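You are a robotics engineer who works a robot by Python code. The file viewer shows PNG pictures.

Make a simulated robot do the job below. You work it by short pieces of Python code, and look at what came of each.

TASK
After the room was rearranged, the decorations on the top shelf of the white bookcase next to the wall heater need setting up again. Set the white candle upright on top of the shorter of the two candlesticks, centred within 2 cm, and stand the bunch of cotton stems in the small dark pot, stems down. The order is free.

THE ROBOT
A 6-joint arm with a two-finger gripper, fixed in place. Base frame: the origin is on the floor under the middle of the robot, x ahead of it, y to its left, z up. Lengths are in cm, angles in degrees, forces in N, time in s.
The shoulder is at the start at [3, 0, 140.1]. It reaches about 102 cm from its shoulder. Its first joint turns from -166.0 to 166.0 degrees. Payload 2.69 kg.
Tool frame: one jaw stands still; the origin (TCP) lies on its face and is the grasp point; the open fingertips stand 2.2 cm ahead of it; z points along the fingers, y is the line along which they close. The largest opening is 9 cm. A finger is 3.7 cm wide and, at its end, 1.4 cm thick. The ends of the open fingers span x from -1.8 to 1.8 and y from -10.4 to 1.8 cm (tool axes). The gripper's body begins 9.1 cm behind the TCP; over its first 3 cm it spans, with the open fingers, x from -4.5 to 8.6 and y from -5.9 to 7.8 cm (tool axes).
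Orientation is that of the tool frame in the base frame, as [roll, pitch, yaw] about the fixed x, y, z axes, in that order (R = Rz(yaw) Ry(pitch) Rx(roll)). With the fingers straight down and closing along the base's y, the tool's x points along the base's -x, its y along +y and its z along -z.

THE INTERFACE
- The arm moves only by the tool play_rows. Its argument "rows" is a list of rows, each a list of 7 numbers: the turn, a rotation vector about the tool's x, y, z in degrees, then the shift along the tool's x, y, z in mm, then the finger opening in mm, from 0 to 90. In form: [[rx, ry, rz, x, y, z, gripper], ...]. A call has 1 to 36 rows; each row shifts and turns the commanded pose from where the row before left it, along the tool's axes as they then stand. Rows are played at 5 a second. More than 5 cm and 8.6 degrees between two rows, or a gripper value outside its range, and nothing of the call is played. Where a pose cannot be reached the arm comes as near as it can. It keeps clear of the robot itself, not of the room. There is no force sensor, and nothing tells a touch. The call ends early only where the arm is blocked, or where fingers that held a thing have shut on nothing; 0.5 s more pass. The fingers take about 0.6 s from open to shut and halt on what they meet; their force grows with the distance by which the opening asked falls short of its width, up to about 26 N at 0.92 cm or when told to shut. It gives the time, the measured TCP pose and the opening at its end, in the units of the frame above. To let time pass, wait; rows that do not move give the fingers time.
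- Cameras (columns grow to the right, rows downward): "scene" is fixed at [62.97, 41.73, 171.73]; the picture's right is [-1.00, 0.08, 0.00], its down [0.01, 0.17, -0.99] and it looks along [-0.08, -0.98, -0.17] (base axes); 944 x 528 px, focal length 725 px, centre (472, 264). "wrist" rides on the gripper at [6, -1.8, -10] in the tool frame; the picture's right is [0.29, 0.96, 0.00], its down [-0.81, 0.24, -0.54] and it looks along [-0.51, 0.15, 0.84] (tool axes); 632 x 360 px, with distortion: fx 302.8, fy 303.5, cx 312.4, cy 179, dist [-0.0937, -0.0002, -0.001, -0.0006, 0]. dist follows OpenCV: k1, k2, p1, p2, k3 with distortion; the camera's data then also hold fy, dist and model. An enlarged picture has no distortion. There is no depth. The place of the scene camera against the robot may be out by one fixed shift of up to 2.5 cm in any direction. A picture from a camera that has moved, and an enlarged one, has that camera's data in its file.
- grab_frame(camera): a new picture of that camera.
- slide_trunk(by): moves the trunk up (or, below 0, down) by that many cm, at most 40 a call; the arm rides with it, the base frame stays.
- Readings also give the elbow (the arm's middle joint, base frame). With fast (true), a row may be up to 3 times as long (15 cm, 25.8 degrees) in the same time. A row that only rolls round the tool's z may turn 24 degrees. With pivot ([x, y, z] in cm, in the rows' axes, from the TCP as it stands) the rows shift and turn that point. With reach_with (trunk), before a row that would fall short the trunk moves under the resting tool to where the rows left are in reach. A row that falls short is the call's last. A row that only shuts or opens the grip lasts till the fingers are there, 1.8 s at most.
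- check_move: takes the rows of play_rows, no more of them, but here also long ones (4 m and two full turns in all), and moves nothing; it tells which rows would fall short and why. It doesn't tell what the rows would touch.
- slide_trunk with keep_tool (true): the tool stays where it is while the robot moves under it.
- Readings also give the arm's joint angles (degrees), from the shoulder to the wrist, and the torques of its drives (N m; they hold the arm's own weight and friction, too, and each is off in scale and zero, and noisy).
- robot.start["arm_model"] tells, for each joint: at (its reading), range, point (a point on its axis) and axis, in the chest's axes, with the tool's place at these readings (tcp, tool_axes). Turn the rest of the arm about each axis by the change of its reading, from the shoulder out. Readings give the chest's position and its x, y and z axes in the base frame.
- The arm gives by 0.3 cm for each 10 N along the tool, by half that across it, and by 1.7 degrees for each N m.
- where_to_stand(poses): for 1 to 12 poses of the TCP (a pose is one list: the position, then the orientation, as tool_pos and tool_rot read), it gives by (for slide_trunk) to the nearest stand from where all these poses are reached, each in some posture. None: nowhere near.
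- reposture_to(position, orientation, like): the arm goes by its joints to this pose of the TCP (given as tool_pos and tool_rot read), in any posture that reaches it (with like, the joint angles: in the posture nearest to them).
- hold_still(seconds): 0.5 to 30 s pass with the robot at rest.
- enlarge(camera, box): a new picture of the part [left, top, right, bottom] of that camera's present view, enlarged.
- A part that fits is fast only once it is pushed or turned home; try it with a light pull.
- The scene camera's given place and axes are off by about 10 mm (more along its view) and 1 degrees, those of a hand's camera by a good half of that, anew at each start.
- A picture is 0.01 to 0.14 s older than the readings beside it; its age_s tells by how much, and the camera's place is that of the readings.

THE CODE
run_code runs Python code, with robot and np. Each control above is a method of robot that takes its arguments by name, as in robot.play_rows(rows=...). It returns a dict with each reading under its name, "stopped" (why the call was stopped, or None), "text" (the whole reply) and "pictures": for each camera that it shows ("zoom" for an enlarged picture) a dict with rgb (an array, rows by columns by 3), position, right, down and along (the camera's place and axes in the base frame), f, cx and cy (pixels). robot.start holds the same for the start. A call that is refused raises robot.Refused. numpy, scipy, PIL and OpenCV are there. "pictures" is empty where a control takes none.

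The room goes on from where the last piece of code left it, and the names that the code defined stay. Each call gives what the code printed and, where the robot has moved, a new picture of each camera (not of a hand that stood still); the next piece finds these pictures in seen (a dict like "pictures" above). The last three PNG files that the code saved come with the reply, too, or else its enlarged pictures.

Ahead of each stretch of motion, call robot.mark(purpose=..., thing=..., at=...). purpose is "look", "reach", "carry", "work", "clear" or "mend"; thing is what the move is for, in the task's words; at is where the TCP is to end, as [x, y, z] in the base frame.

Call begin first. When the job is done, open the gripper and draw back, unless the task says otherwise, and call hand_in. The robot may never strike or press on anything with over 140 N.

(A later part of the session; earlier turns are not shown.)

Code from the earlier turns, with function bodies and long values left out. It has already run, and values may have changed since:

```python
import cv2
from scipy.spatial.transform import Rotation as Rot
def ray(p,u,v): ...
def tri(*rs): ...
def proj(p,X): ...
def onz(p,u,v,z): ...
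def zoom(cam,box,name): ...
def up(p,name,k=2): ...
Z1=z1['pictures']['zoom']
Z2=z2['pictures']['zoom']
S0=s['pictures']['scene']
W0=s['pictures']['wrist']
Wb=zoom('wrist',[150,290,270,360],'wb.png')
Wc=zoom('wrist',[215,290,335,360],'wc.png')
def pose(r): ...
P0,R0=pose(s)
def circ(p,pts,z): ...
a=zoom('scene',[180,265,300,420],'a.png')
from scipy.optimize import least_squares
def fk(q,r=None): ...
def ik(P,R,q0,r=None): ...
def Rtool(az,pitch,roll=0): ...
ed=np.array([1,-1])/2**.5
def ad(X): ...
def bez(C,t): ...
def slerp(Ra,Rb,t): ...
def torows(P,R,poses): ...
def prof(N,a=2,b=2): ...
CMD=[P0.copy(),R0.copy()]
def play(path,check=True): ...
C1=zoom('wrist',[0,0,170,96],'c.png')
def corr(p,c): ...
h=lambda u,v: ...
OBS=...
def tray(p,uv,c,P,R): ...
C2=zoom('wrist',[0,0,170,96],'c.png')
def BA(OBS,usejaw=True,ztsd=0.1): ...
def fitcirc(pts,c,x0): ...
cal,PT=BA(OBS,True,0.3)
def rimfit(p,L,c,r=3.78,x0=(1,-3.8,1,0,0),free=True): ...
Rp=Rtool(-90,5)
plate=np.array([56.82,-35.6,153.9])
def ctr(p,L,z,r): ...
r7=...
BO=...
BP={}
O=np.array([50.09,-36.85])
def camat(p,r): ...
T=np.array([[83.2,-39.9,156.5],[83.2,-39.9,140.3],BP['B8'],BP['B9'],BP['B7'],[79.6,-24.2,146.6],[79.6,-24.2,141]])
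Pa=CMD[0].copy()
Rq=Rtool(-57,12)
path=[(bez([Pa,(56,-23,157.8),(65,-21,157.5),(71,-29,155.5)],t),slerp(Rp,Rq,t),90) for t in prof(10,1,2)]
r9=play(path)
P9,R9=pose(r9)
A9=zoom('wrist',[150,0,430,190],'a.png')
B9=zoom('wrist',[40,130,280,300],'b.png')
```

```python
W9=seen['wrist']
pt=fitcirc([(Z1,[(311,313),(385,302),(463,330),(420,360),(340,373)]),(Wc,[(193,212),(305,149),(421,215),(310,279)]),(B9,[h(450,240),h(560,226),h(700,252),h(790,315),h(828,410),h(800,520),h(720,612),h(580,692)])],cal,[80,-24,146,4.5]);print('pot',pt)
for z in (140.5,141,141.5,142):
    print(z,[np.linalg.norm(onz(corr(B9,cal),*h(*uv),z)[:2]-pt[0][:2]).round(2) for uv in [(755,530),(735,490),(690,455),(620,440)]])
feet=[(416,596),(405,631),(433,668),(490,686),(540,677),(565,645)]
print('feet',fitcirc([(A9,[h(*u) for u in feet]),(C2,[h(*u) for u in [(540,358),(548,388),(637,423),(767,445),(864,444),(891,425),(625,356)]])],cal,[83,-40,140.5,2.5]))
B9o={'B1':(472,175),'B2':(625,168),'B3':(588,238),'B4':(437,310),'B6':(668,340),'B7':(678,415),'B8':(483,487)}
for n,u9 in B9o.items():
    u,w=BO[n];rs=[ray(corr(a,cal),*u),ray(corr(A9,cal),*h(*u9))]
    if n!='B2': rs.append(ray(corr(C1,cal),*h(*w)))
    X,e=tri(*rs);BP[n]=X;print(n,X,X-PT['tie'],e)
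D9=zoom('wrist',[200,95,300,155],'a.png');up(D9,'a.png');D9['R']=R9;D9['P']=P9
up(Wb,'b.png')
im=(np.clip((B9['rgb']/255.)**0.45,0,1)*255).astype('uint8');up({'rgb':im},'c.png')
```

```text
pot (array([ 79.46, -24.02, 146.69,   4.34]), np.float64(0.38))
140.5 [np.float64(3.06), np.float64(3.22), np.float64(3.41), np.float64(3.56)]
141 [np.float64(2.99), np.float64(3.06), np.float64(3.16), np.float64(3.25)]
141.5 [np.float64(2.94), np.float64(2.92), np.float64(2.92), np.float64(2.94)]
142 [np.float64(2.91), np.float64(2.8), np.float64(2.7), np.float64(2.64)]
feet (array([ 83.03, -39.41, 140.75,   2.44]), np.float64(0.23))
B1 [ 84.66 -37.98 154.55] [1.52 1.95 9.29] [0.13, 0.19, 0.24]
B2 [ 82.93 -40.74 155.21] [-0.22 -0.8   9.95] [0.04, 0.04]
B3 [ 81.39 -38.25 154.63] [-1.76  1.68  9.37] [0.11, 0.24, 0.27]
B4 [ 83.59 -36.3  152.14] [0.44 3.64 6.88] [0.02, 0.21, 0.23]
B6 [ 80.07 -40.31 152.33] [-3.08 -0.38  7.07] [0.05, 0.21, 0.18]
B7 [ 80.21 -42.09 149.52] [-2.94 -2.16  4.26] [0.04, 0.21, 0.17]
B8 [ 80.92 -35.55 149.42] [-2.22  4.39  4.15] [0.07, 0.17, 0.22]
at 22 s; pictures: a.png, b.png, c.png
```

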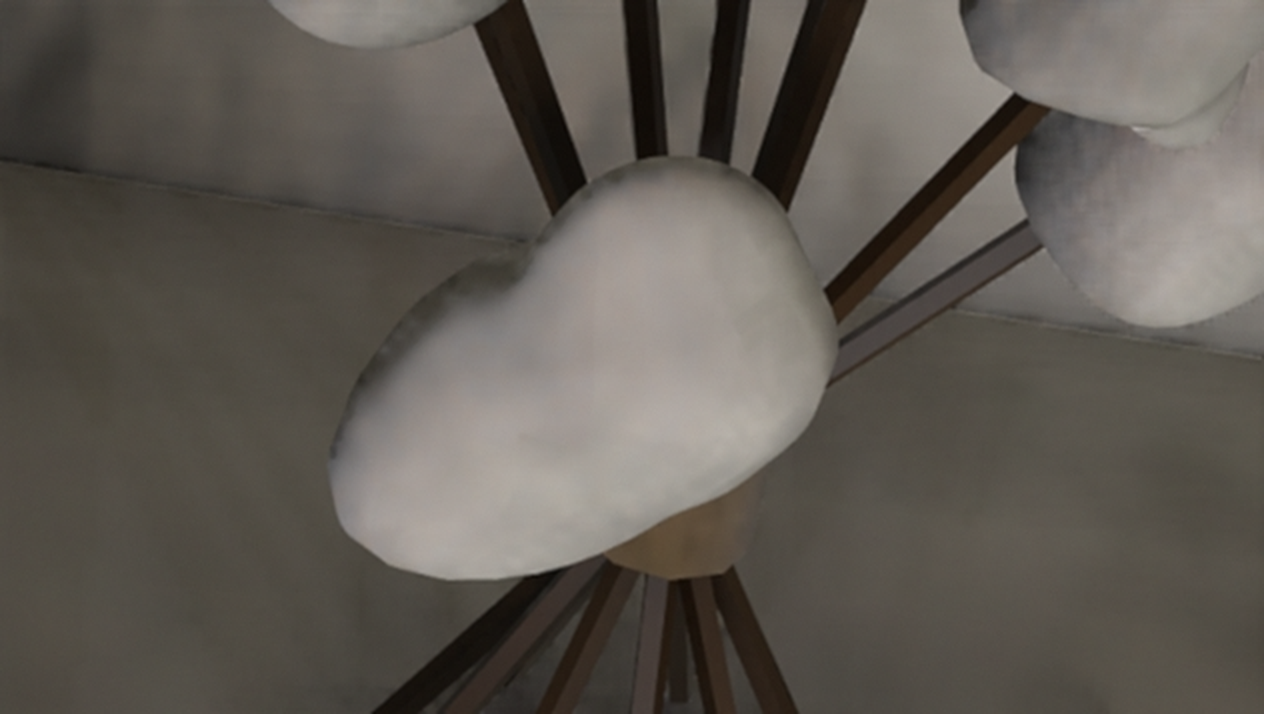

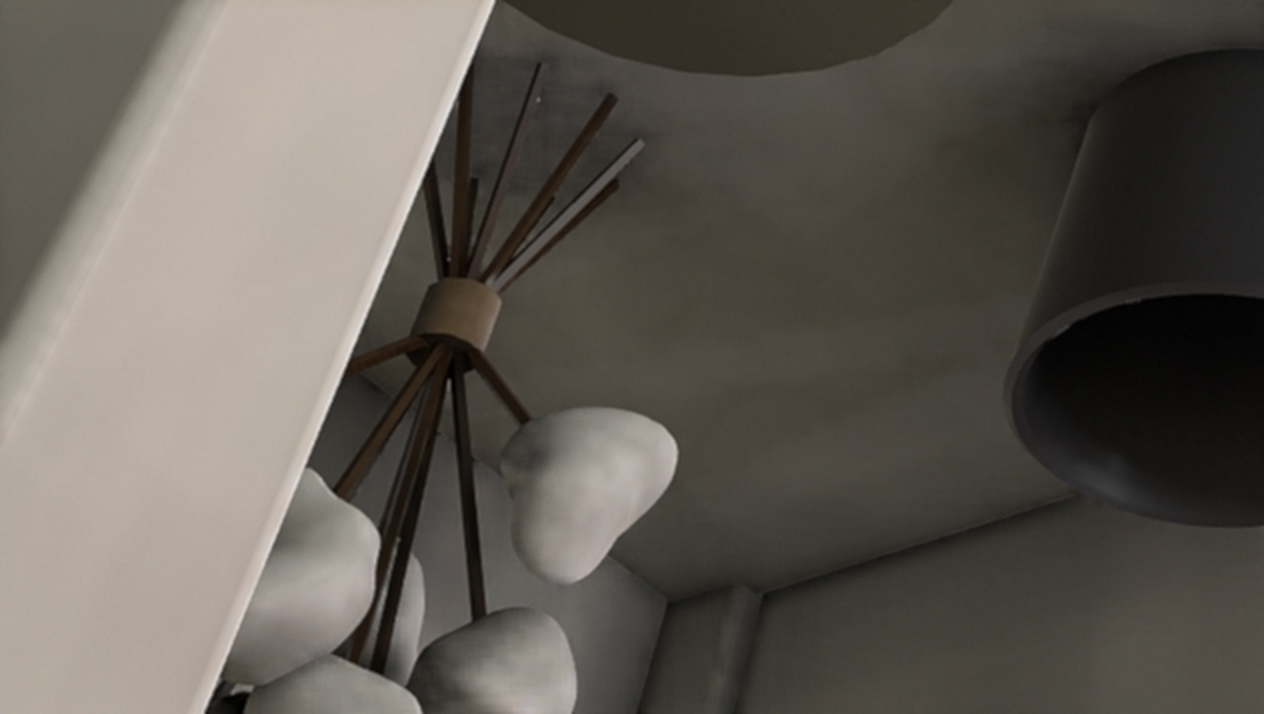

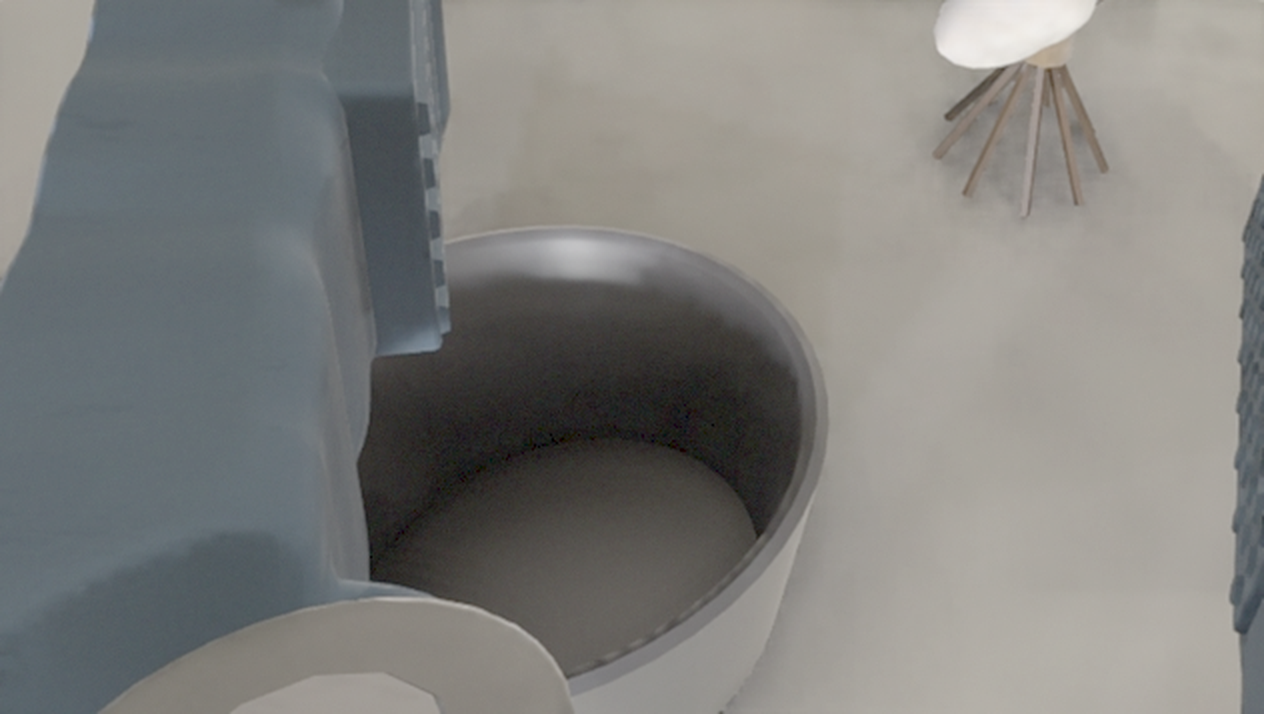

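```python
FF={}
for nm,p,L in [('C2',C2,[(540,358),(548,388),(637,423),(767,445),(864,444),(891,425),(625,356)]),('A9',A9,feet),('Wb',Wb,[(540,64),(613,95),(642,142),(617,184)])]:
    X=np.array([onz(corr(p,cal),*h(*u),140.7)[:2] for u in L])
    c=least_squares(lambda c:np.linalg.norm(X-c,axis=1)-2.45,[83,-39.5]).x
    an=np.degrees(np.arctan2(*(X-c).T[::-1]))%360;print(nm,c,an)
    for u,t in zip(L,an): FF.setdefault('f%d'%round(t/40),[]).append((p,h(*u)))
OBS2=dict(OBS)
for k,v in FF.items():
    if len(v)>1: OBS2[k]=v
OBS2['nub']=OBS['nub']+[(A9,h(505,327))]
OBS2['nub6']=[(a,(582,148)),(C1,h(930,212)),(A9,h(750,325))]
cal2A,PT2A=BA(OBS2,False)
cal2,PT2=BA(OBS2,True,0.3)
for c in (cal,cal2):
  for nm,p,L in [('Z1',Z1,[(311,313),(385,302),(463,330),(420,360),(340,373)]),('Wc',Wc,[(193,212),(305,149),(421,215),(310,279)]),('B9',B9,[h(450,240),h(560,226),h(700,252),h(790,315),h(828,410),h(800,520),h(720,612),h(580,692)])]:
    print(nm,circ(corr(p,c),L,146.6))
```

```text
C2 [ 83.01 -39.72] [ 13.18  54.5   95.94 136.99 176.92 214.56 338.31]
A9 [ 83.22 -39.34] [ 17.46  55.78  95.63 137.79 176.31 216.88]
Wb [ 83.25 -39.88] [180.96 138.76  97.11  54.53]
wickb [ 64.03 -28.   143.78] [-0.1 -0.1  0.2 -0.3  0.  -0.1]
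wickt [ 64.08 -28.06 144.68] [-0.2 -0.1  0.   0.   0.1  0.1]
corner [ 49.82 -36.59 140.54] [ 0.1  0.1  0.1 -0.  -0.3 -0.   0.2  0. ]
framein [ 51.98 -39.1  140.61] [ 0.3 -0.5  0.1 -1.  -0.5  1.3  0.4 -0.2]
hole1 [ 52.91 -41.2  145.2 ] [-0.1  0.   0.1  0.1 -0.  -0.1]
hole2 [ 52.99 -41.02 132.46] [ 0.1  0.  -0.1 -0.1]
tie [ 82.87 -39.5  145.45] [ 0.2  0.2 -0.2  2.   0.7  0.1 -0.4  0.2]
knob [-124.25 -246.49   93.77] [-0.1  0.2  0.9 -0.1 -0.3 -0. ]
stick [ 56.64 -34.08 154.33] [-0.1  0.2  0.1 -0.2]
nub [ 81.9  -36.92 152.53] [ 0.3  0.5 -0.7 -0.1  0.5 -0. ]
wickb2 [ 64.72 -34.59 143.74] [ 0.5  0.3 -0.1  0.  -0.1 -0.2]
wickt2 [ 64.8  -34.68 144.63] [-0.   0.6  0.1 -0.   0.  -0.2]
bulge [ 56.58 -35.24 147.27] [-0.5 -0.2  0.2  0.4 -0.5  0.1  0.  -0.4  0.1 -0.3]
cornerb [ 49.71 -36.57 138.97] [ 0.2 -0.5 -0.1  0.3 -0.2  0.1]
f0 [ 85.17 -38.63 140.88] [ 0.3 -0.  -0.5 -0.1]
f1 [ 84.2  -37.42 140.82] [-0.3 -0.   0.5 -0.2  0.4 -0.4]
f2 [ 82.57 -37.04 140.8 ] [-0.1  0.1  0.3 -0.2  0.4 -0. ]
f3 [ 81.05 -37.85 140.8 ] [ 0.3  0.1 -0.3 -0.5  0.4 -0.1]
f4 [ 80.33 -39.28 140.84] [ 0.1 -0.  -0.1 -0. ]
f5 [ 80.72 -40.78 140.89] [  0.1  -0.4  -0.7   1.4 -11.3   0.1]
nub6 [ 78.33 -41.25 153.47] [-0.6 -1.7 -0.3  0.2  0.3  0.6]
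cal [ 1.06 -0.09 -1.14  0.2   0.36 -0.2  -1.57 -0.53  1.17  0.22  1.21  0.85
  1.5   1.    2.2  -0.03  0.02 -0.    0.05  0.03  0.02  0.02 -0.03 -0.02
  0.05  0.03  0.03 -0.1  -0.05 -0.04]
sd [0.31 0.22 0.25 0.3  0.22 0.25 0.53 0.49 0.55 0.27 0.3  0.39 0.3  0.4
 0.1 ] [0.32 0.32 0.29]
wickb [ 64.34 -28.15 143.57] [ 0.1  0.   0.  -0.1 -0.1 -0.1]
wickt [ 64.39 -28.21 144.47] [ 0.  -0.  -0.1  0.2  0.   0.2]
corner [ 50.07 -36.72 140.39] [ 0.1  0.1  0.1 -0.  -0.3 -0.   0.2 -0. ]
framein [ 52.22 -39.24 140.45] [ 0.3 -0.5  0.1 -1.  -0.5  1.2  0.4 -0.2]
hole1 [ 53.16 -41.34 145.05] [-0.1  0.   0.1  0.1 -0.  -0.1]
hole2 [ 53.21 -41.14 132.3 ] [ 0.  0. -0. -0.]
tie [ 83.17 -39.64 145.24] [ 0.1  0.2 -0.1  1.9  0.6  0.1 -0.3  0.2]
knob [-129.22 -252.72   92.6 ] [-0.2  0.1  1.5 -0.1 -0.4  0.1]
stick [ 56.94 -34.38 154.15] [-0.1  0.2  0.1 -0.1]
nub [ 82.23 -37.05 152.32] [ 0.3  0.5 -0.9 -0.1  0.7 -0. ]
wickb2 [ 65.01 -34.72 143.56] [ 0.5  0.3 -0.2  0.  -0.  -0.2]
wickt2 [ 65.09 -34.81 144.44] [ 0.   0.5  0.  -0.1  0.  -0.2]
bulge [ 56.84 -35.42 147.1 ] [-0.3 -0.3  0.2  0.6 -0.3  0.   0.1 -0.1  0.  -0.3]
cornerb [ 49.95 -36.7  138.81] [ 0.2 -0.5 -0.1  0.3 -0.1  0.1]
f0 [ 85.45 -38.74 140.67] [ 0.2 -0.  -0.4 -0.1]
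f1 [ 84.48 -37.53 140.6 ] [-0.3 -0.   0.6 -0.2  0.6 -0.5]
f2 [ 82.85 -37.14 140.59] [-0.1  0.1  0.4 -0.3  0.6 -0.1]
f3 [ 81.33 -37.96 140.59] [ 0.3  0.1 -0.3 -0.6  0.6 -0.2]
f4 [ 80.6  -39.38 140.64] [ 0.1 -0.  -0.2 -0.1]
f5 [ 80.99 -40.88 140.68] [  0.2  -0.4  -0.8   1.4 -11.    0. ]
nub6 [ 78.65 -41.42 153.28] [-0.6 -1.8 -0.3  0.3  0.3  0.5]
jaw [ 0.17 -0.37]
jaw [-0.07  0.17]
jaw [-0.08 -0.6 ]
jaw [0.31 0.05]
jaw [0.11 0.01]
jaw [-1.42 -0.37]
jaw [-0.51 -0.22]
jaw [-0.26  0.4 ]
jaw [0.33 0.57]
cal [ 0.91 -0.39 -1.06  0.14  0.4  -0.33 -0.93 -0.49  0.99  0.18  1.4   0.66
  1.54  0.96  2.2  -0.    0.03  0.01  0.09  0.06  0.02  0.05 -0.01 -0.04
  0.07  0.02  0.02 -0.1  -0.15 -0.02]
sd [0.12 0.12 0.19 0.26 0.19 0.22 0.47 0.35 0.32 0.23 0.25 0.34 0.07 0.12
 0.16] [0.22 0.31 0.14]
Z1 (array([ 79.58, -24.3 ]), np.float64(4.367529092400214))
Wc (array([ 79.48, -24.21]), np.float64(4.515304747814429))
B9 (array([ 79.57, -23.76]), np.float64(4.400190670959994))
Z1 (array([ 79.51, -23.75]), np.float64(4.384913662503229))
Wc (array([ 79.15, -24.  ]), np.float64(4.471188452385956))
B9 (array([ 79.34, -23.66]), np.float64(4.403750633500604))
at 22 s; pictures: none, as the robot has not moved
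```

```python
OBS2['f5']=OBS2['f5'][:2]
import io,contextlib
with contextlib.redirect_stdout(io.StringIO()): cal2,PT2=BA(OBS2,True,0.3)
print(cal2)
hh=lambda L:[h(*u) for u in L]
SIL8=[(a,[(416,330),(420,312),(432,297),(449,286),(455,268),(466,254),(480,249),(496,255),(510,268),(519,285),(517,303),(505,322),(488,340),(470,360),(450,367),(430,365),(419,352)]),
(C1,hh([(557,420),(562,392),(580,367),(610,343),(622,315),(640,300),(665,297),(695,308),(725,333),(748,360),(753,385),(745,415),(725,442),(695,463),(660,472),(620,472),(585,462),(564,444)])),
(D9,hh([(329,470),(335,425),(360,372),(400,320),(450,273),(490,256),(527,248),(555,212),(590,180),(640,158),(690,156),(740,170),(785,205),(808,255),(835,315),(837,355),(822,410),(795,445),(750,478),(700,505),(660,523),(605,553),(540,573),(470,580),(400,570),(350,537),(333,505)])),
(Wb,hh([(500,465),(508,440),(530,420),(560,410),(600,406),(640,413),(668,430),(678,455),(670,483),(645,512),(615,540),(595,570),(568,584),(540,577),(518,553),(511,520),(510,492)]))]
SIL4=[(A9,hh([(363,335),(370,305),(395,275),(430,242),(465,234),(492,245),(500,290),(511,325),(503,340),(478,352),(450,378),(415,387),(385,375),(368,355)])),
(a,[(340,235),(345,208),(356,178),(375,163),(395,166),(412,192),(432,194),(440,203),(432,217),(415,238),(398,262),(375,276),(355,270),(343,254)]),
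(C1,hh([(414,190),(425,158),(450,130),(490,108),(520,104),(555,122),(580,150),(598,183),(620,197),(624,212),(600,243),(560,285),(520,293),(480,283),(440,252),(418,220)]))]
def carve(SIL,c0,c,rmax=2.6):
    g=np.arange(-3,3.01,0.1);X=np.stack(np.meshgrid(g,g,g),-1).reshape(-1,3);X=X[np.linalg.norm(X,axis=1)<rmax]+c0
    for p,L in SIL:
        q=corr(p,c);uv=proj(q,X);tol=0.08*p['f']/np.linalg.norm(c0-q['position']);cnt=np.array(L,np.float32)
        X=X[np.array([cv2.pointPolygonTest(cnt,(float(u),float(v)),True)>-tol for u,v in uv])]
    return X
V8=carve(SIL8,BP['B8'],cal2);V4=carve(SIL4,BP['B4'],cal2,2.1)
c8=V8.mean(0);print(c8,V8.min(0),V8.max(0),V4.mean(0),V4.min(0))
for az in (-45,-55,-65):
  for roll in (0,-10,-20):
    R=Rtool(az,22,roll);T8=(V8-c8)@R;T4=(V4-c8)@R
    n=np.array([0,-np.cos(.2),-np.sin(.2)])
    sr=T8[T8[:,1]>T8[:,1].max()-.15].mean(0);sl=T8[T8@n>(T8@n).max()-.15].mean(0)
    d=sr-sl
    m=T4[(T4[:,1]<-1.5)]
    print(az,roll,'right',sr,'left',sl,'ang',np.degrees(np.arccos(d[1]/np.linalg.norm(d))).round(0),'B4 min x',m[:,0].min().round(1),'ext',T8.min(0),T8.max(0))
```

```text
[ 0.89 -0.39 -1.06  0.14  0.43 -0.36 -0.93 -0.46  0.96  0.16  1.44  0.67]
[ 81.15 -35.99 149.02] [ 79.22 -37.75 147.22] [ 83.02 -34.35 151.12] [ 83.72 -36.31 151.96] [ 81.79 -38.3  150.14]
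-45 0 right [0.21 1.51 0.35] left [-0.8  -1.63 -0.1 ] ang 19.0 B4 min x 1.8 ext [-1.58 -1.7  -2.65] [1.85 1.62 1.99]
-45 -10 right [0.12 1.56 0.26] left [-0.64 -1.77 -0.1 ] ang 14.0 B4 min x 2.2 ext [-1.45 -1.87 -2.65] [1.76 1.66 1.99]
-45 -20 right [ 0.07  1.55 -0.  ] left [-0.46 -1.87 -0.11] ang 9.0 B4 min x 2.5 ext [-1.34 -1.98 -2.65] [1.65 1.65 1.99]
-55 0 right [0.37 1.42 0.06] left [-0.79 -1.56 -0.18] ang 22.0 B4 min x 1.7 ext [-1.64 -1.69 -2.57] [1.87 1.51 1.98]
-55 -10 right [ 0.3   1.5  -0.05] left [-0.67 -1.71 -0.19] ang 17.0 B4 min x 2.1 ext [-1.5  -1.8  -2.57] [1.77 1.59 1.98]
-55 -20 right [ 0.27  1.57 -0.26] left [-0.51 -1.83 -0.25] ang 13.0 B4 min x 2.4 ext [-1.36 -1.92 -2.57] [1.65 1.67 1.98]
-65 0 right [ 0.5   1.44 -0.36] left [-0.78 -1.53 -0.13] ang 24.0 B4 min x 1.5 ext [-1.69 -1.69 -2.43] [1.9  1.54 1.97]
-65 -10 right [ 0.43  1.54 -0.38] left [-0.7  -1.64 -0.17] ang 20.0 B4 min x 1.9 ext [-1.56 -1.8  -2.43] [1.8  1.65 1.97]
-65 -20 right [ 0.36  1.61 -0.45] left [-0.55 -1.77 -0.22] ang 15.0 B4 min x 2.3 ext [-1.43 -1.9  -2.43] [1.67 1.71 1.97]
at 22 s; pictures: none, as the robot has not moved
```

```python
SIL1=[(a,[(308,95),(314,82),(330,80),(360,83),(380,96),(405,113),(418,135),(415,152),(395,161),(370,165),(350,178),(333,172),(322,150),(310,125)]),(A9,hh([(404,105),(412,85),(428,79),(445,92),(480,113),(508,140),(530,145),(545,168),(548,195),(535,230),(515,245),(470,234),(428,237),(412,218),(413,165)]))]
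SIL2=[(a,[(387,75),(397,58),(420,51),(450,54),(478,64),(492,78),(505,110),(480,140),(425,135),(400,112),(387,97)]),(A9,hh([(547,165),(568,140),(582,110),(605,97),(630,103),(660,125),(688,155),(699,185),(690,205),(650,242),(600,245),(555,205)]))]
SIL3=[(a,[(424,110),(432,85),(452,69),(478,73),(503,97),(512,125),(513,155),(497,172),(465,179),(435,175),(425,155)]),(A9,hh([(523,255),(535,210),(555,170),(585,146),(605,148),(628,168),(642,205),(646,250),(654,285),(645,308),(622,319),(570,315),(538,302),(526,280)]))]
SIL6=[(a,[(478,180),(500,150),(518,138),(550,130),(575,134),(584,148),(578,168),(560,196),(548,225),(535,236),(495,228),(484,208)]),(A9,hh([(597,350),(603,318),(655,279),(690,282),(730,294),(748,313),(751,335),(735,355),(690,385),(672,410),(655,414),(612,402),(598,380)])),(C1,hh([(743,215),(760,190),(795,164),(850,172),(900,184),(928,203),(930,222),(905,252),(880,280),(878,325),(858,337),(820,315),(775,300),(750,265)]))]
V={'B1':carve(SIL1,np.array([84.7,-38.3,154.6]),cal2,2.2),'B2':carve(SIL2,np.array([83.1,-41.3,154.9]),cal2,2.2),'B3':carve(SIL3,np.array([81.5,-38.5,154.6]),cal2,2.2),'B6':carve(SIL6,np.array([80.1,-40.5,152.3]),cal2,2.3),'B4':V4}
c0=np.array([83.1,-39.55,155.3])
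for az,pi in ((-45,20),(-50,20),(-55,20),(-50,28)):
    R=Rtool(az,pi);print(az,pi,ik(c0+R@[0,3,0.5],R,r9['joint angles'],r9)[0])
    n=np.array([0,-np.cos(.38),-np.sin(.38)])
    for k,X in V.items():
        T=(X-c0)@R
        print('  ',k,T.mean(0),'R',T[T[:,1]>T[:,1].max()-.15].mean(0),'L',T[T@n>(T@n).max()-.15].mean(0),(T@n).max().round(2),'top',T[:,0].max().round(2))
```

```text
-45 20 [  22.92   42.07    0.     60.15  -67.12   22.53 -106.57]
   B1 [-0.74 -2.32  0.55] R [-0.87 -0.64  1.5 ] L [-0.29 -3.76 -0.62] 3.82 top 0.94
   B2 [0.05 1.17 1.29] R [0.05 3.04 2.16] L [-0.12 -0.62  0.32] 0.56 top 1.64
   B3 [-1.43  0.21 -1.45] R [-2.13  1.9  -0.49] L [-1.41 -1.23 -2.82] 2.29 top 0.5
   B6 [-3.38  2.73 -0.27] R [-2.71  4.66  0.42] L [-3.56  1.04 -1.61] -0.27 top -1.88
   B4 [-3.77 -2.73 -0.6 ] R [-3.73 -1.19 -0.07] L [-4.1  -4.08 -1.99] 4.62 top -1.93
-50 20 [  21.37   43.17    0.     58.14  -69.02   28.82 -102.98]
   B1 [-0.81 -2.33  0.36] R [-0.96 -0.73  1.03] L [-0.26 -3.75 -0.77] 3.87 top 0.83
   B2 [0.08 1.06 1.38] R [0.14 2.86 2.25] L [-0.15 -0.69  0.35] 0.62 top 1.67
   B3 [-1.42  0.37 -1.42] R [-2.13  2.   -0.53] L [-1.42 -0.96 -2.88] 2.06 top 0.51
   B6 [-3.3   2.84 -0.04] R [-2.59  4.71  0.64] L [-3.53  1.26 -1.48] -0.52 top -1.78
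   B4 [-3.85 -2.55 -0.82] R [-3.75 -1.05 -0.5 ] L [-4.24 -3.8  -2.27] 4.47 top -2.0
-55 20 [  19.89   44.73    0.     55.3   -69.48   35.22 -101.02]
   B1 [-0.88 -2.33  0.17] R [-1.07 -0.75  0.46] L [-0.23 -3.76 -0.9 ] 3.93 top 0.72
   B2 [0.11 0.94 1.46] R [0.21 2.64 2.12] L [-0.16 -0.75  0.34] 0.67 top 1.69
   B3 [-1.41  0.52 -1.39] R [-2.11  2.08 -0.56] L [-1.45 -0.7  -2.9 ] 1.82 top 0.52
   B6 [-3.21  2.93  0.2 ] R [-2.46  4.71  0.79] L [-3.51  1.46 -1.32] -0.77 top -1.68
   B4 [-3.92 -2.36 -1.02] R [-3.73 -0.85 -1.04] L [-4.39 -3.51 -2.49] 4.28 top -2.06
-50 28 [  21.89   45.36    0.     49.62  -46.15   35.19 -125.46]
   B1 [-0.75 -2.33  0.47] R [-0.81 -0.73  1.16] L [-0.25 -3.78 -0.69] 3.86 top 0.91
   B2 [0.27 1.06 1.36] R [0.45 2.86 2.21] L [-0.03 -0.67  0.31] 0.61 top 2.05
   B3 [-1.61  0.37 -1.21] R [-2.18  2.   -0.22] L [-1.69 -0.95 -2.7 ] 1.98 top 0.44
   B6 [-3.27  2.84  0.42] R [-2.48  4.71  0.99] L [-3.63  1.26 -1.01] -0.7 top -1.65
   B4 [-3.92 -2.55 -0.28] R [-3.79 -1.05  0.03] L [-4.43 -3.78 -1.71] 4.25 top -1.99
at 22 s; pictures: none, as the robot has not moved
```

```python
Rk=Rtool(-47,20)
bias=np.array([-0.03,0.25,0.0])
Pk=c0+Rk@[0.25,3.4,0.9];print(Pk)
Ppre=Pk-5.0*Rk[:,2]-bias
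Pa=CMD[0].copy()
robot.mark(purpose='reach',thing='bunch of cotton stems',at=[float(v) for v in Pk.round(1)])
path=[(bez([Pa,Ppre-4*Rk[:,2]+[0,0,-0.8],Ppre],t),slerp(Rq,Rk,t),90) for t in prof(7,1,2)]
q=r9['joint angles']
for p,r,g in path:
    q,e=ik(p,r,q,r9);pts=fk(q,r9)[2]
    seg=np.r_[np.linspace(pts[4],pts[5],20),np.linspace(pts[5],p,20)];cc=np.array([56.8,-35.6,157.6])
    print(p,q.round(0),'axis to candle top',np.linalg.norm(seg-cc,axis=1).min().round(1),'motor',min(np.linalg.norm((p+r@[0,7.8,z]-cc)[:2]) for z in(-9,-12,-15,-19)).round(1))
```

```text
[ 81.25 -42.55 155.23]
[ 71.8  -30.34 155.84] [  11.   26.    0.   91. -100.   44.  -64.] axis to candle top 15.4 motor 9.0
[ 73.32 -32.79 156.4 ] [ 14.  28.   0.  86. -97.  39. -69.] axis to candle top 15.1 motor 7.4
[ 74.7  -34.92 156.79] [ 16.  30.   0.  82. -93.  35. -75.] axis to candle top 14.8 motor 6.9
[ 75.95 -36.72 157.01] [ 18.  32.   0.  77. -88.  31. -82.] axis to candle top 14.5 motor 6.4
[ 77.08 -38.2  157.06] [ 20.  33.   0.  73. -82.  28. -89.] axis to candle top 14.2 motor 5.9
[ 77.76 -39.01 157.  ] [ 21.  35.   0.  71. -77.  26. -95.] axis to candle top 14.1 motor 5.5
[ 78.07 -39.36 156.94] [ 21.  35.   0.  69. -74.  25. -98.] axis to candle top 14.0 motor 5.2
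at 22 s; pictures: none, as the robot has not moved
```

```python
Rk=Rtool(-49,23)
Pk=c0+Rk@[0.28,3.35,0.9];print(Pk)
Ppre=Pk-5.0*Rk[:,2]-bias
robot.mark(purpose='reach',thing='bunch of cotton stems',at=[float(v) for v in Pk.round(1)])
path=[(bez([Pa,Ppre-5*Rk[:,2]+[0.8,0.8,-0.6],Ppre],t),Rtool(-57+8*t**1.5,12+11*(1-(1-t)**1.5)),90) for t in prof(7,1,2)]
for p,r,g in path:
    M=np.array([p+r@[-3.8,7.8,z] for z in(-9,-12,-15)]);print(np.linalg.norm((M-cc)[:,:2],axis=1),M[:,2])
r10=play(path)
P10,R10=pose(r10)
A10=zoom('wrist',[70,50,410,260],'a.png');up(A10,'a.png');A10['R']=R10;A10['P']=P10
Z10=zoom('scene',[160,240,400,420],'b.png')
```

```text
[ 81.19 -42.46 155.21]
[ 9.88 11.88 14.2 ] [154.41 155.11 155.81]
[ 8.6  10.03 12.  ] [155.68 156.51 157.35]
[7.89 8.54 9.99] [156.6  157.56 158.51]
[7.82 7.54 8.26] [157.17 158.23 159.28]
[8.32 7.14 6.93] [157.38 158.51 159.64]
[8.88 7.2  6.34] [157.3  158.46 159.63]
[9.2  7.32 6.15] [157.18 158.35 159.52]
max deg 2.9 max mm 27.4
clock: 24.3
tool_pos: [78.23, -39.0, 157.21]
tool_rot: [179.9, -67.0, -49.2]
finger_gap: 9.0
joint angles: [20.2, 35.6, 0.0, 66.4, -64.6, 29.7, -106.4]
joint torques: [0.68, -28.23, -0.37, -11.38, -0.82, -0.45, 0.1]
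elbow: [28.27, -9.41, 170.94]
joints allow a turn about the tool's z of: [280.0, -60.0]
trunk travel left (down, up): [-46.9, 7.1]
chest position: [0.44, -0.11, 139.9]
chest axes: [[1.0, 0.0, -0.0036], [0.0, 1.0, 0.0012], [0.0036, -0.0012, 1.0]]
err [0.03 0.23 0.05] [-0.28 -0.    0.08]
at 24 s; pictures: scene, wrist, a.png, b.png
```

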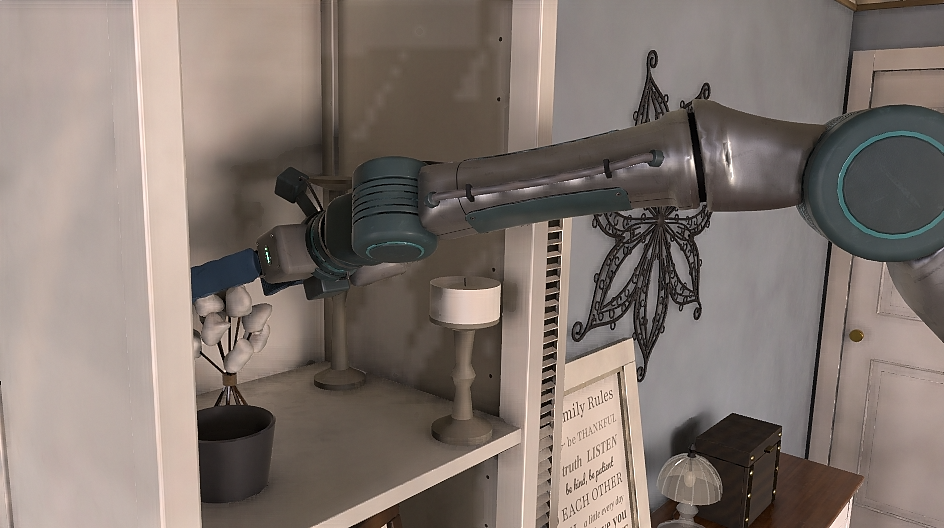

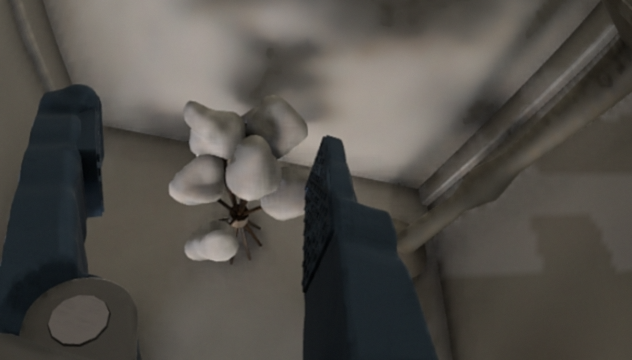

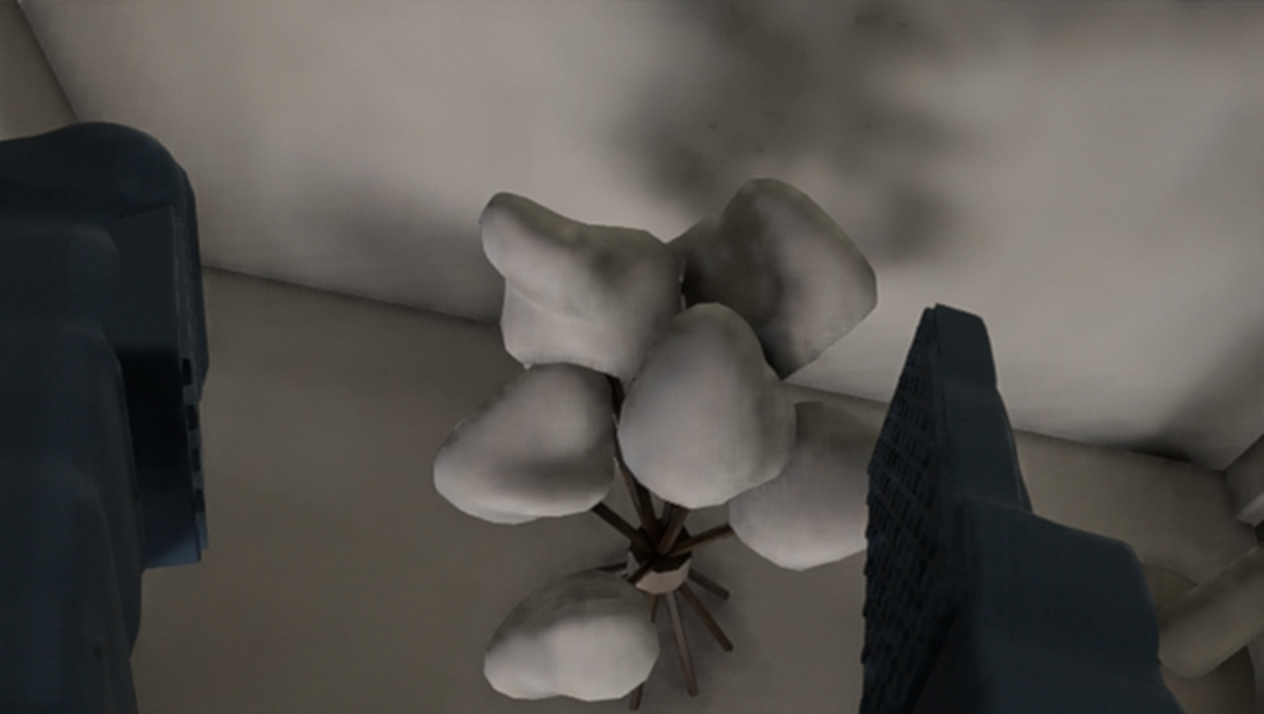

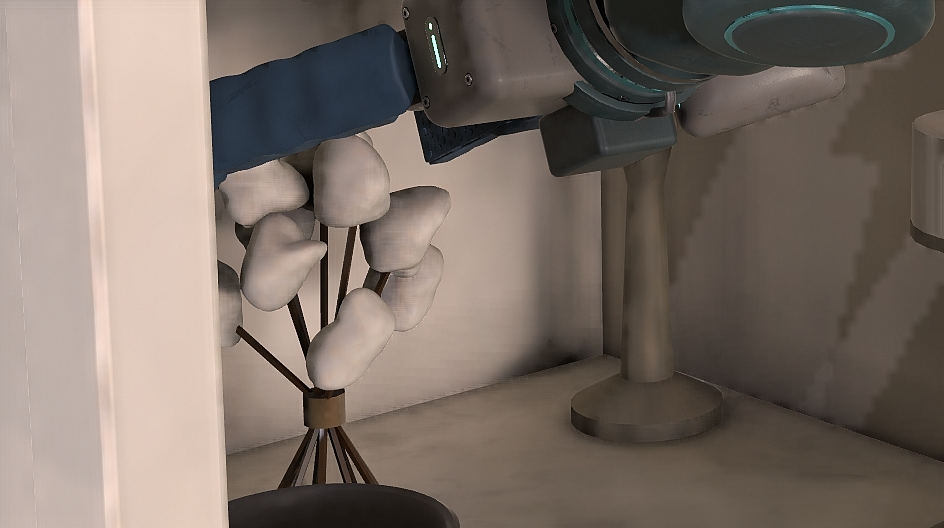

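```python
SIL1.append((A10,hh([(479,222),(490,197),(505,191),(530,199),(580,224),(645,231),(675,250),(683,280),(680,330),(650,372),(620,378),(580,368),(525,365),(503,345),(500,310),(504,280),(486,255)])))
SIL2.append((A10,hh([(665,245),(700,221),(720,215),(745,183),(765,178),(795,186),(830,215),(868,260),(877,290),(872,312),(830,348),(785,378),(720,365),(675,310)])))
SIL3.append((A10,hh([(618,430),(630,385),(660,335),(690,306),(720,303),(745,322),(770,365),(792,400),(797,435),(780,472),(730,500),(700,508),(665,500),(628,465)])))
SIL4.append((A10,hh([(433,470),(450,435),(490,398),(530,367),(570,363),(605,376),(615,420),(616,470),(600,505),(560,516),(510,524),(470,514),(440,493)])))
SIL6.append((A10,hh([(728,515),(730,460),(760,415),(800,402),(840,408),(900,420),(950,450),(930,510),(866,550),(800,570),(760,557),(735,535)])))
V={'B1':carve(SIL1,np.array([84.7,-38.3,154.6]),cal2,2.7),'B2':carve(SIL2,np.array([83.1,-41.3,154.9]),cal2,2.7),'B3':carve(SIL3,np.array([81.5,-38.5,154.6]),cal2,2.5),'B6':carve(SIL6,np.array([80.1,-40.5,152.3]),cal2,2.5),'B4':carve(SIL4,BP['B4'],cal2,2.5)}
for k,X in V.items():
    T=(X-P10)@R10
    print('  ',k,T.mean(0),'R',T[T[:,1]>T[:,1].max()-.2].mean(0),'L',T[T@n>(T@n).max()-.2].mean(0),(T@n).max().round(2),'top',T[:,0].max().round(2))
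for nm,o in [('B1 nub',[(A10,h(492,205)),(A9,h(420,86)),(a,(316,86))]),('B2 right',[(A10,h(877,293)),(A9,h(699,185))]),('B1 low',[(A10,h(507,350)),(A9,h(415,225))])]:
    X,e=tri(*[ray(corr(p,cal2),*uv) for p,uv in o]);print(nm,X,R10.T@(X-P10),e)
```

```text
B1 [-1.16 -5.54  4.65] R [-1.28 -4.07  5.45] L [-0.07 -6.88  3.5 ] 5.23 top 0.47
   B2 [-0.23 -2.24  5.39] R [-0.23 -0.45  6.64] L [-0.05 -3.78  3.54] 2.33 top 1.36
   B3 [-1.85 -2.88  2.85] R [-2.55 -1.34  3.91] L [-1.14 -3.82  0.73] 3.42 top 0.07
   B6 [-3.66 -0.47  4.19] R [-2.89  1.38  5.  ] L [-3.58 -1.91  2.34] 1.05 top -2.14
   B4 [-4.19 -5.84  3.77] R [-4.13 -4.44  3.81] L [-4.27 -6.94  2.4 ] 5.68 top -2.36
B1 nub [ 85.94 -37.24 155.96] [ 0.3  -7.    3.89] [0.12, 0.06, 0.11]
B2 right [ 81.82 -42.53 155.04] [-0.03 -0.42  5.47] [0.12, 0.12]
B1 low [ 85.18 -36.85 153.22] [-2.53 -6.67  4.23] [0.14, 0.14]
at 24 s; pictures: none, as the robot has not moved
```

```python
Pa=CMD[0].copy();Pg=Pa+Rk@[0,-0.15,4.9]
path=[(Pa+Rk@[0,-0.15*t*t,4.9*t],Rk,90) for t in prof(5,1,2)]
Pg2=Pg+Rk@[0,-0.15,0]
path+=[(Pg2,Rk,g) for g in (80,72,66,60,55)]
r11=play(path)
P11,R11=pose(r11)
A11=zoom('wrist',[50,70,410,350],'a.png');up(A11,'a.png');A11['R']=R11;A11['P']=P11
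Z11=zoom('scene',[160,240,400,420],'b.png')
```

```text
max deg 0.0 max mm 14.0
clock: 27.1
tool_pos: [81.38, -42.31, 155.28]
tool_rot: [-178.9, -66.9, -50.0]
finger_gap: 7.35
joint angles: [22.0, 43.4, 0.0, 55.5, -58.1, 29.2, -113.8]
joint torques: [0.61, -27.9, -0.59, -10.91, -0.39, -0.35, -0.07]
elbow: [31.58, -11.51, 166.93]
joints allow a turn about the tool's z of: [280.0, -50.0]
trunk travel left (down, up): [-46.9, 7.1]
chest position: [0.44, -0.14, 139.9]
chest axes: [[1.0, 0.0, -0.0036], [0.0, 1.0, 0.0014], [0.0036, -0.0014, 1.0]]
err [-0.    0.13  0.03] [ 0.18 -0.1   0.39]
at 27 s; pictures: scene, wrist, a.png, b.png
```

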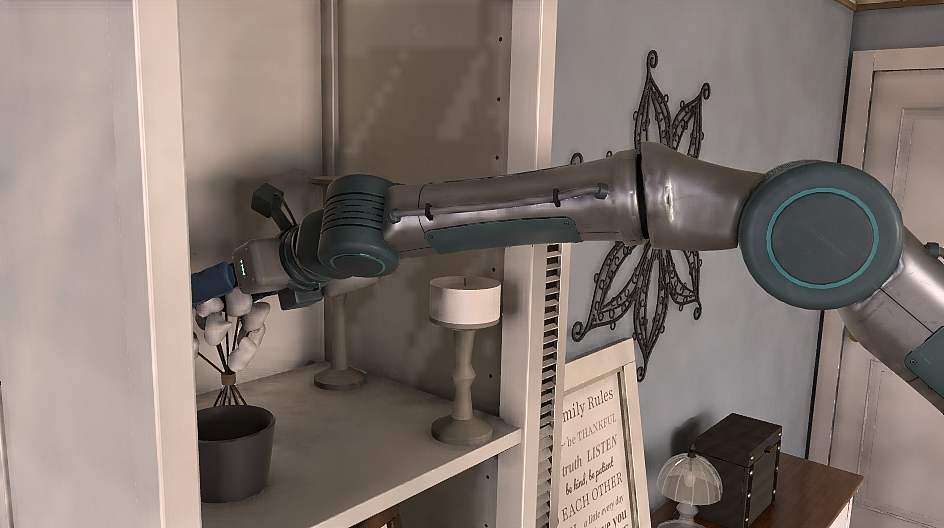

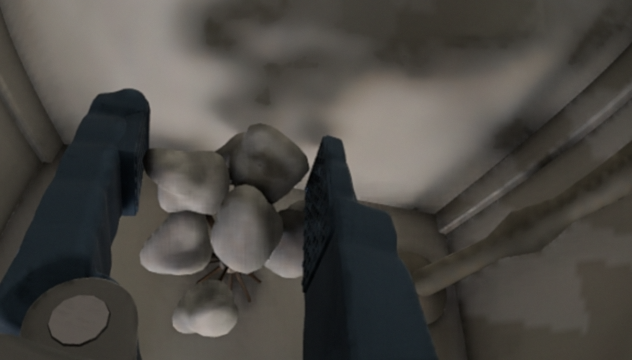

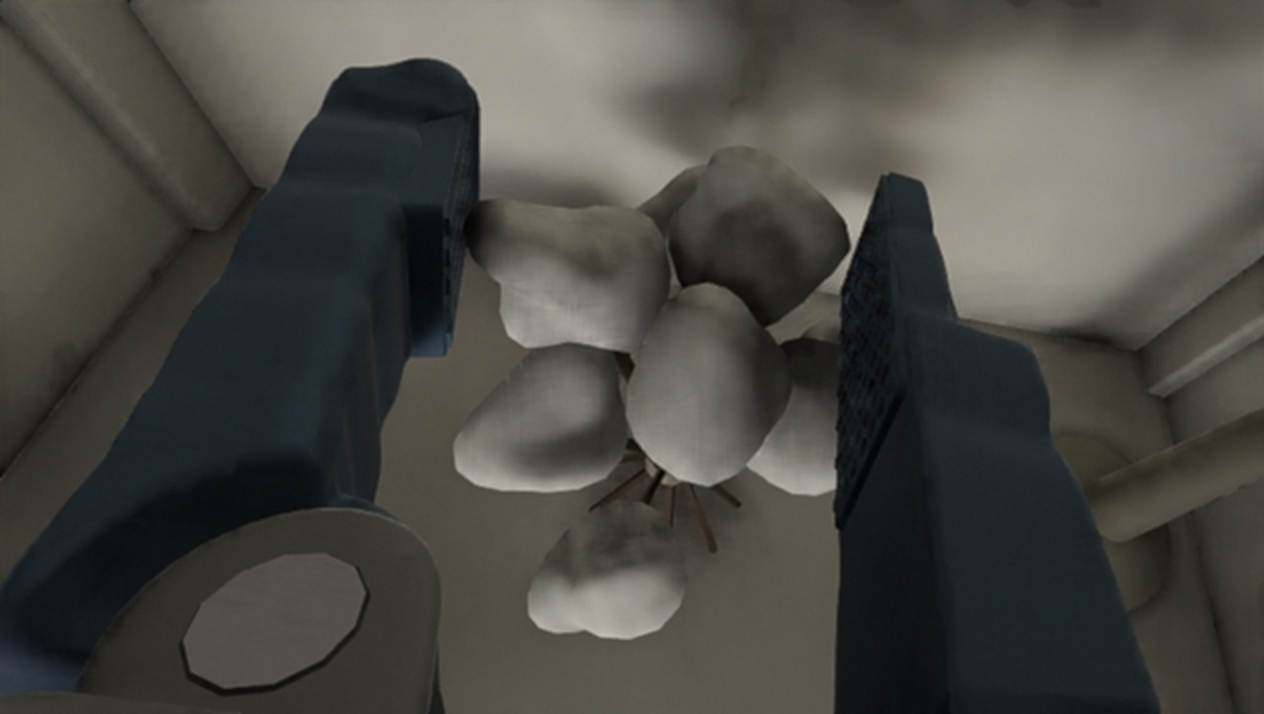

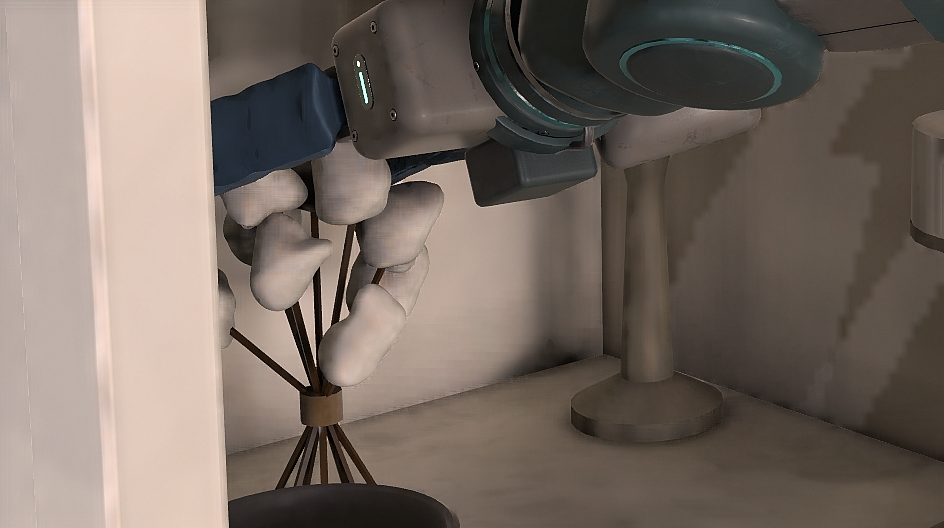

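```python
pot=np.array([79.4,-23.8,146.6]);foot0=np.array([83.1,-39.55,140.5])
dv=pot-foot0;dv[2]=0.6
robot.mark(purpose='carry',thing='bunch of cotton stems',at=[float(v) for v in (P11+dv).round(1)])
Pa=CMD[0].copy();Pgrasp=Pa.copy()
path=[(bez([Pa,Pa+[0,0,3],Pa+[-0.8,3.0,5.5]],t),Rk,55) for t in prof(6,2,1)]
r12=play(path)
P12,R12=pose(r12)
A12=zoom('wrist',[50,70,410,350],'a.png');up(A12,'a.png');A12['R']=R12;A12['P']=P12
Z12=zoom('scene',[160,240,400,420],'b.png')
```

```text
max deg 0.0 max mm 15.8
clock: 28.7
tool_pos: [80.41, -39.12, 160.79]
tool_rot: [-179.3, -66.8, -49.5]
finger_gap: 7.35
joint angles: [19.9, 39.3, 0.0, 54.4, -52.9, 33.9, -119.8]
joint torques: [0.69, -28.82, -0.62, -12.05, -0.68, -0.8, -0.03]
elbow: [29.94, -9.58, 168.86]
joints allow a turn about the tool's z of: [290.0, -50.0]
trunk travel left (down, up): [-46.9, 7.1]
chest position: [0.45, -0.1, 139.89]
chest axes: [[1.0, 0.0, -0.0036], [0.0001, 1.0, 0.0012], [0.0036, -0.0012, 1.0]]
err [-0.17  0.32  0.04] [ 0.24 -0.2   0.2 ]
at 29 s; pictures: scene, wrist, a.png, b.png
```

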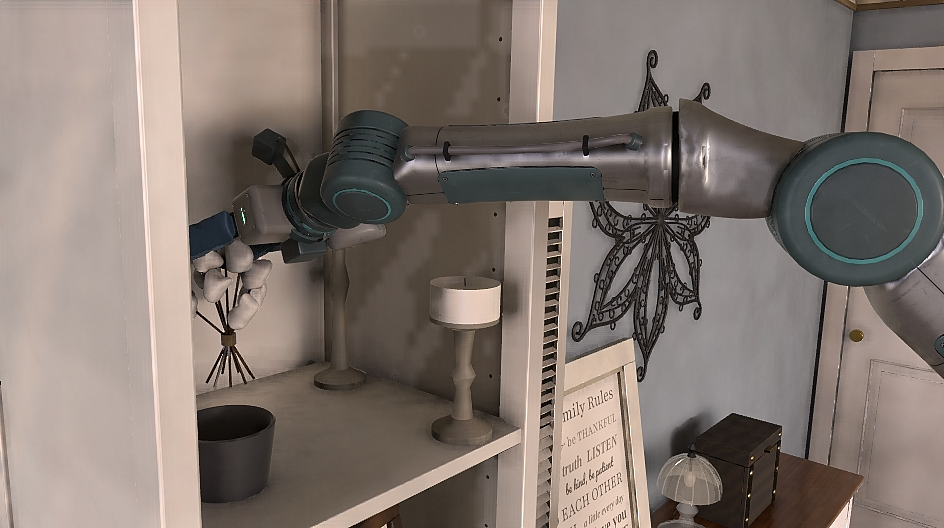

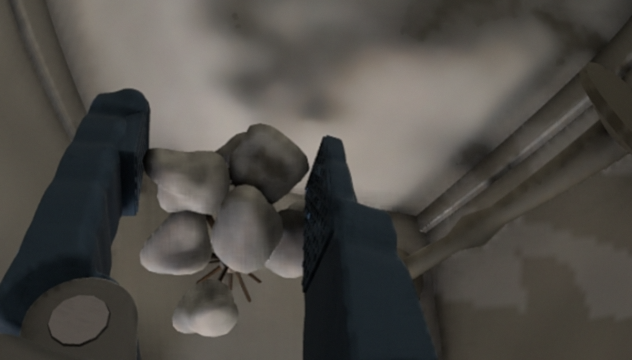

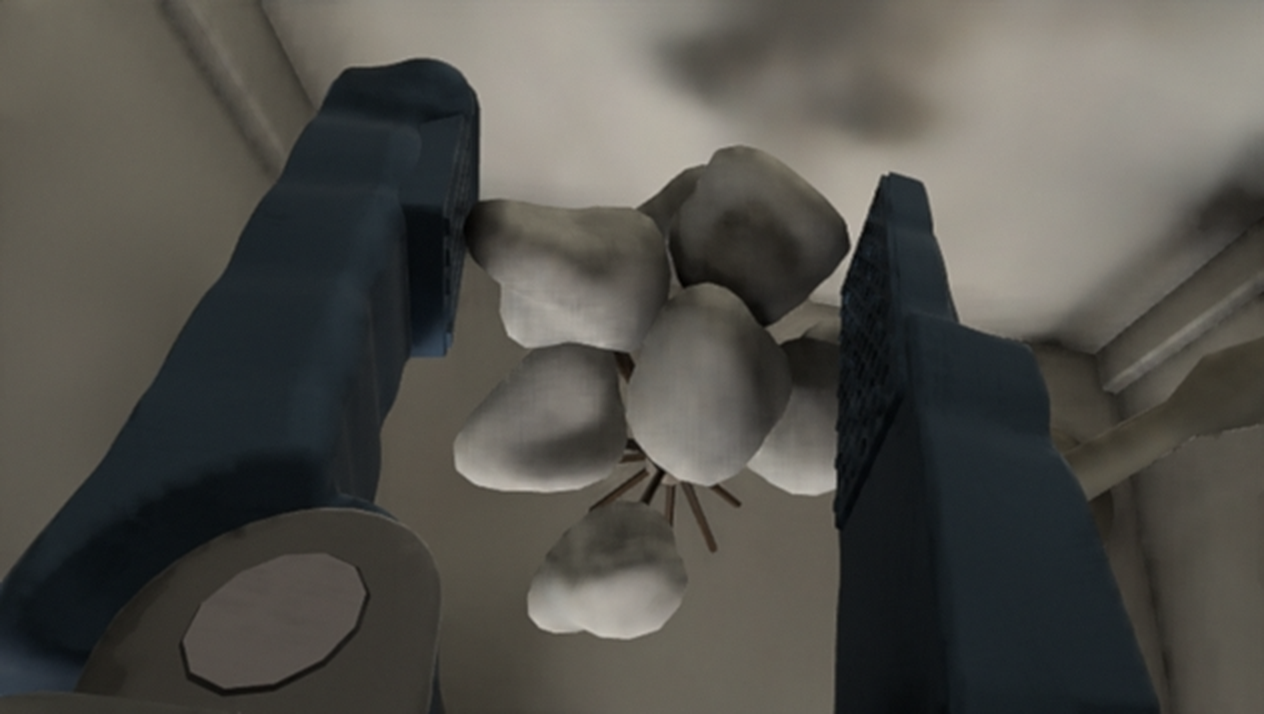

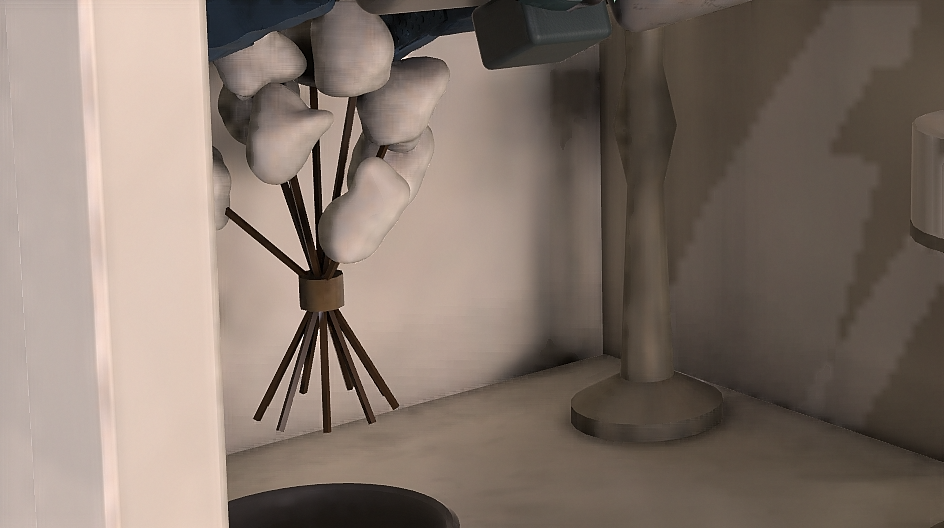

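```python
def ringfit(obs,tieobs,x0):
    best=None
    for ph in range(0,40,8):
        def model(x):
            R=Rot.from_rotvec(np.radians([x[3],x[4],0])).as_matrix();an=np.radians(x[5]+40*np.arange(9))
            return x[:3]+(np.c_[np.cos(an),np.sin(an),0*an]*2.48)@R.T, x[:3]+R@[0,0,4.62]
        def f(x):
            F,T=model(x);out=[]
            for p,L in obs:
                U=proj(corr(p,cal2),F);sc=np.linalg.norm(x[:3]-p['position'])/p['f']
                for uv in L:
                    d=U-uv;out.append(d[np.argmin(np.linalg.norm(d,axis=1))]*sc)
            for p,uv in tieobs: out.append((proj(corr(p,cal2),T)[0]-uv)*np.linalg.norm(x[:3]-p['position'])/p['f'])
            return np.concatenate(out)
        o=least_squares(f,np.r_[x0,0,0,ph])
        if best is None or o.cost<best.cost: best=o
    return best.x,np.abs(best.fun).max()
x,e=ringfit([(Z12,[(257,419),(280,430),(327,432),(372,422),(395,408),(350,389),(304,393)]),(A12,hh([(715,550),(739,505)]))],[(Z12,(322,292))],foot0+P12-P11)
print(x,e,foot0+P12-P11)
ft_tool=R12.T@(x[:3]-P12);ax=Rot.from_rotvec(np.radians([x[3],x[4],0])).apply([0,0,1]);ax_tool=R12.T@ax;print(ft_tool,ax)
print('rest',ringfit([(A9,hh(feet)),(C2,hh([(540,358),(548,388),(637,423),(767,445),(864,444),(891,425),(625,356)])),(A10,hh([(727,597),(730,648),(694,694),(634,709)]))],[(a,(437,389)),(C2,h(686,102))],foot0))
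```

```text
[ 82.32 -36.76 146.14  -0.08   0.71  23.45] 0.12279349122716397 [ 82.13 -36.36 146.01]
[-13.68  -2.92   5.3 ] [0.01 0.   1.  ]
rest (array([ 83.02, -39.46, 140.66,   0.44,   0.41,  16.64]), np.float64(0.18631043928292962))
at 29 s; pictures: none, as the robot has not moved
```

```python
F=P12+R12@ft_tool
d=np.array([79.4,-23.8,147.6])-F
Pa=CMD[0].copy()
path=[(bez([Pa,Pa+[-0.8,3.5,3.6],Pa+d+[0.3,-1.3,2.4],Pa+d],t),Rk,55) for t in prof(10,1,2)]
for p,r,g in path:
    f=F+p-Pa;print(np.linalg.norm(f[:2]-pot[:2]).round(1),(f[2]-pot[2]).round(1),end=' | ')
r13=play(path)
P13,R13=pose(r13)
A13=zoom('wrist',[110,190,350,350],'a.png');up(A13,'a.png');A13['R']=R13;A13['P']=P13
Z13=zoom('scene',[170,350,320,510],'b.png')
```

```text
12.6 0.1 | 11.0 1.1 | 9.2 1.9 | 7.2 2.3 | 5.3 2.6 | 3.5 2.5 | 2.0 2.2 | 0.7 1.7 | 0.2 1.3 | 0.0 1.0 | max deg 0.0 max mm 19.9
clock: 31.2
tool_pos: [77.69, -26.24, 162.46]
tool_rot: [-179.3, -66.8, -49.4]
finger_gap: 7.35
joint angles: [9.2, 28.5, 0.0, 70.4, -64.8, 40.4, -103.5]
joint torques: [0.28, -24.66, -0.5, -12.25, -0.91, -0.27, 0.06]
elbow: [25.48, -3.62, 173.98]
joints allow a turn about the tool's z of: [270.0, -70.0]
trunk travel left (down, up): [-46.9, 7.1]
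chest position: [0.5, -0.09, 139.95]
chest axes: [[1.0, 0.0, -0.0034], [0.0, 1.0, 0.0006], [0.0034, -0.0006, 1.0]]
err [0.03 0.24 0.26] [ 0.33 -0.2   0.16]
at 31 s; pictures: scene, wrist, a.png, b.png
```

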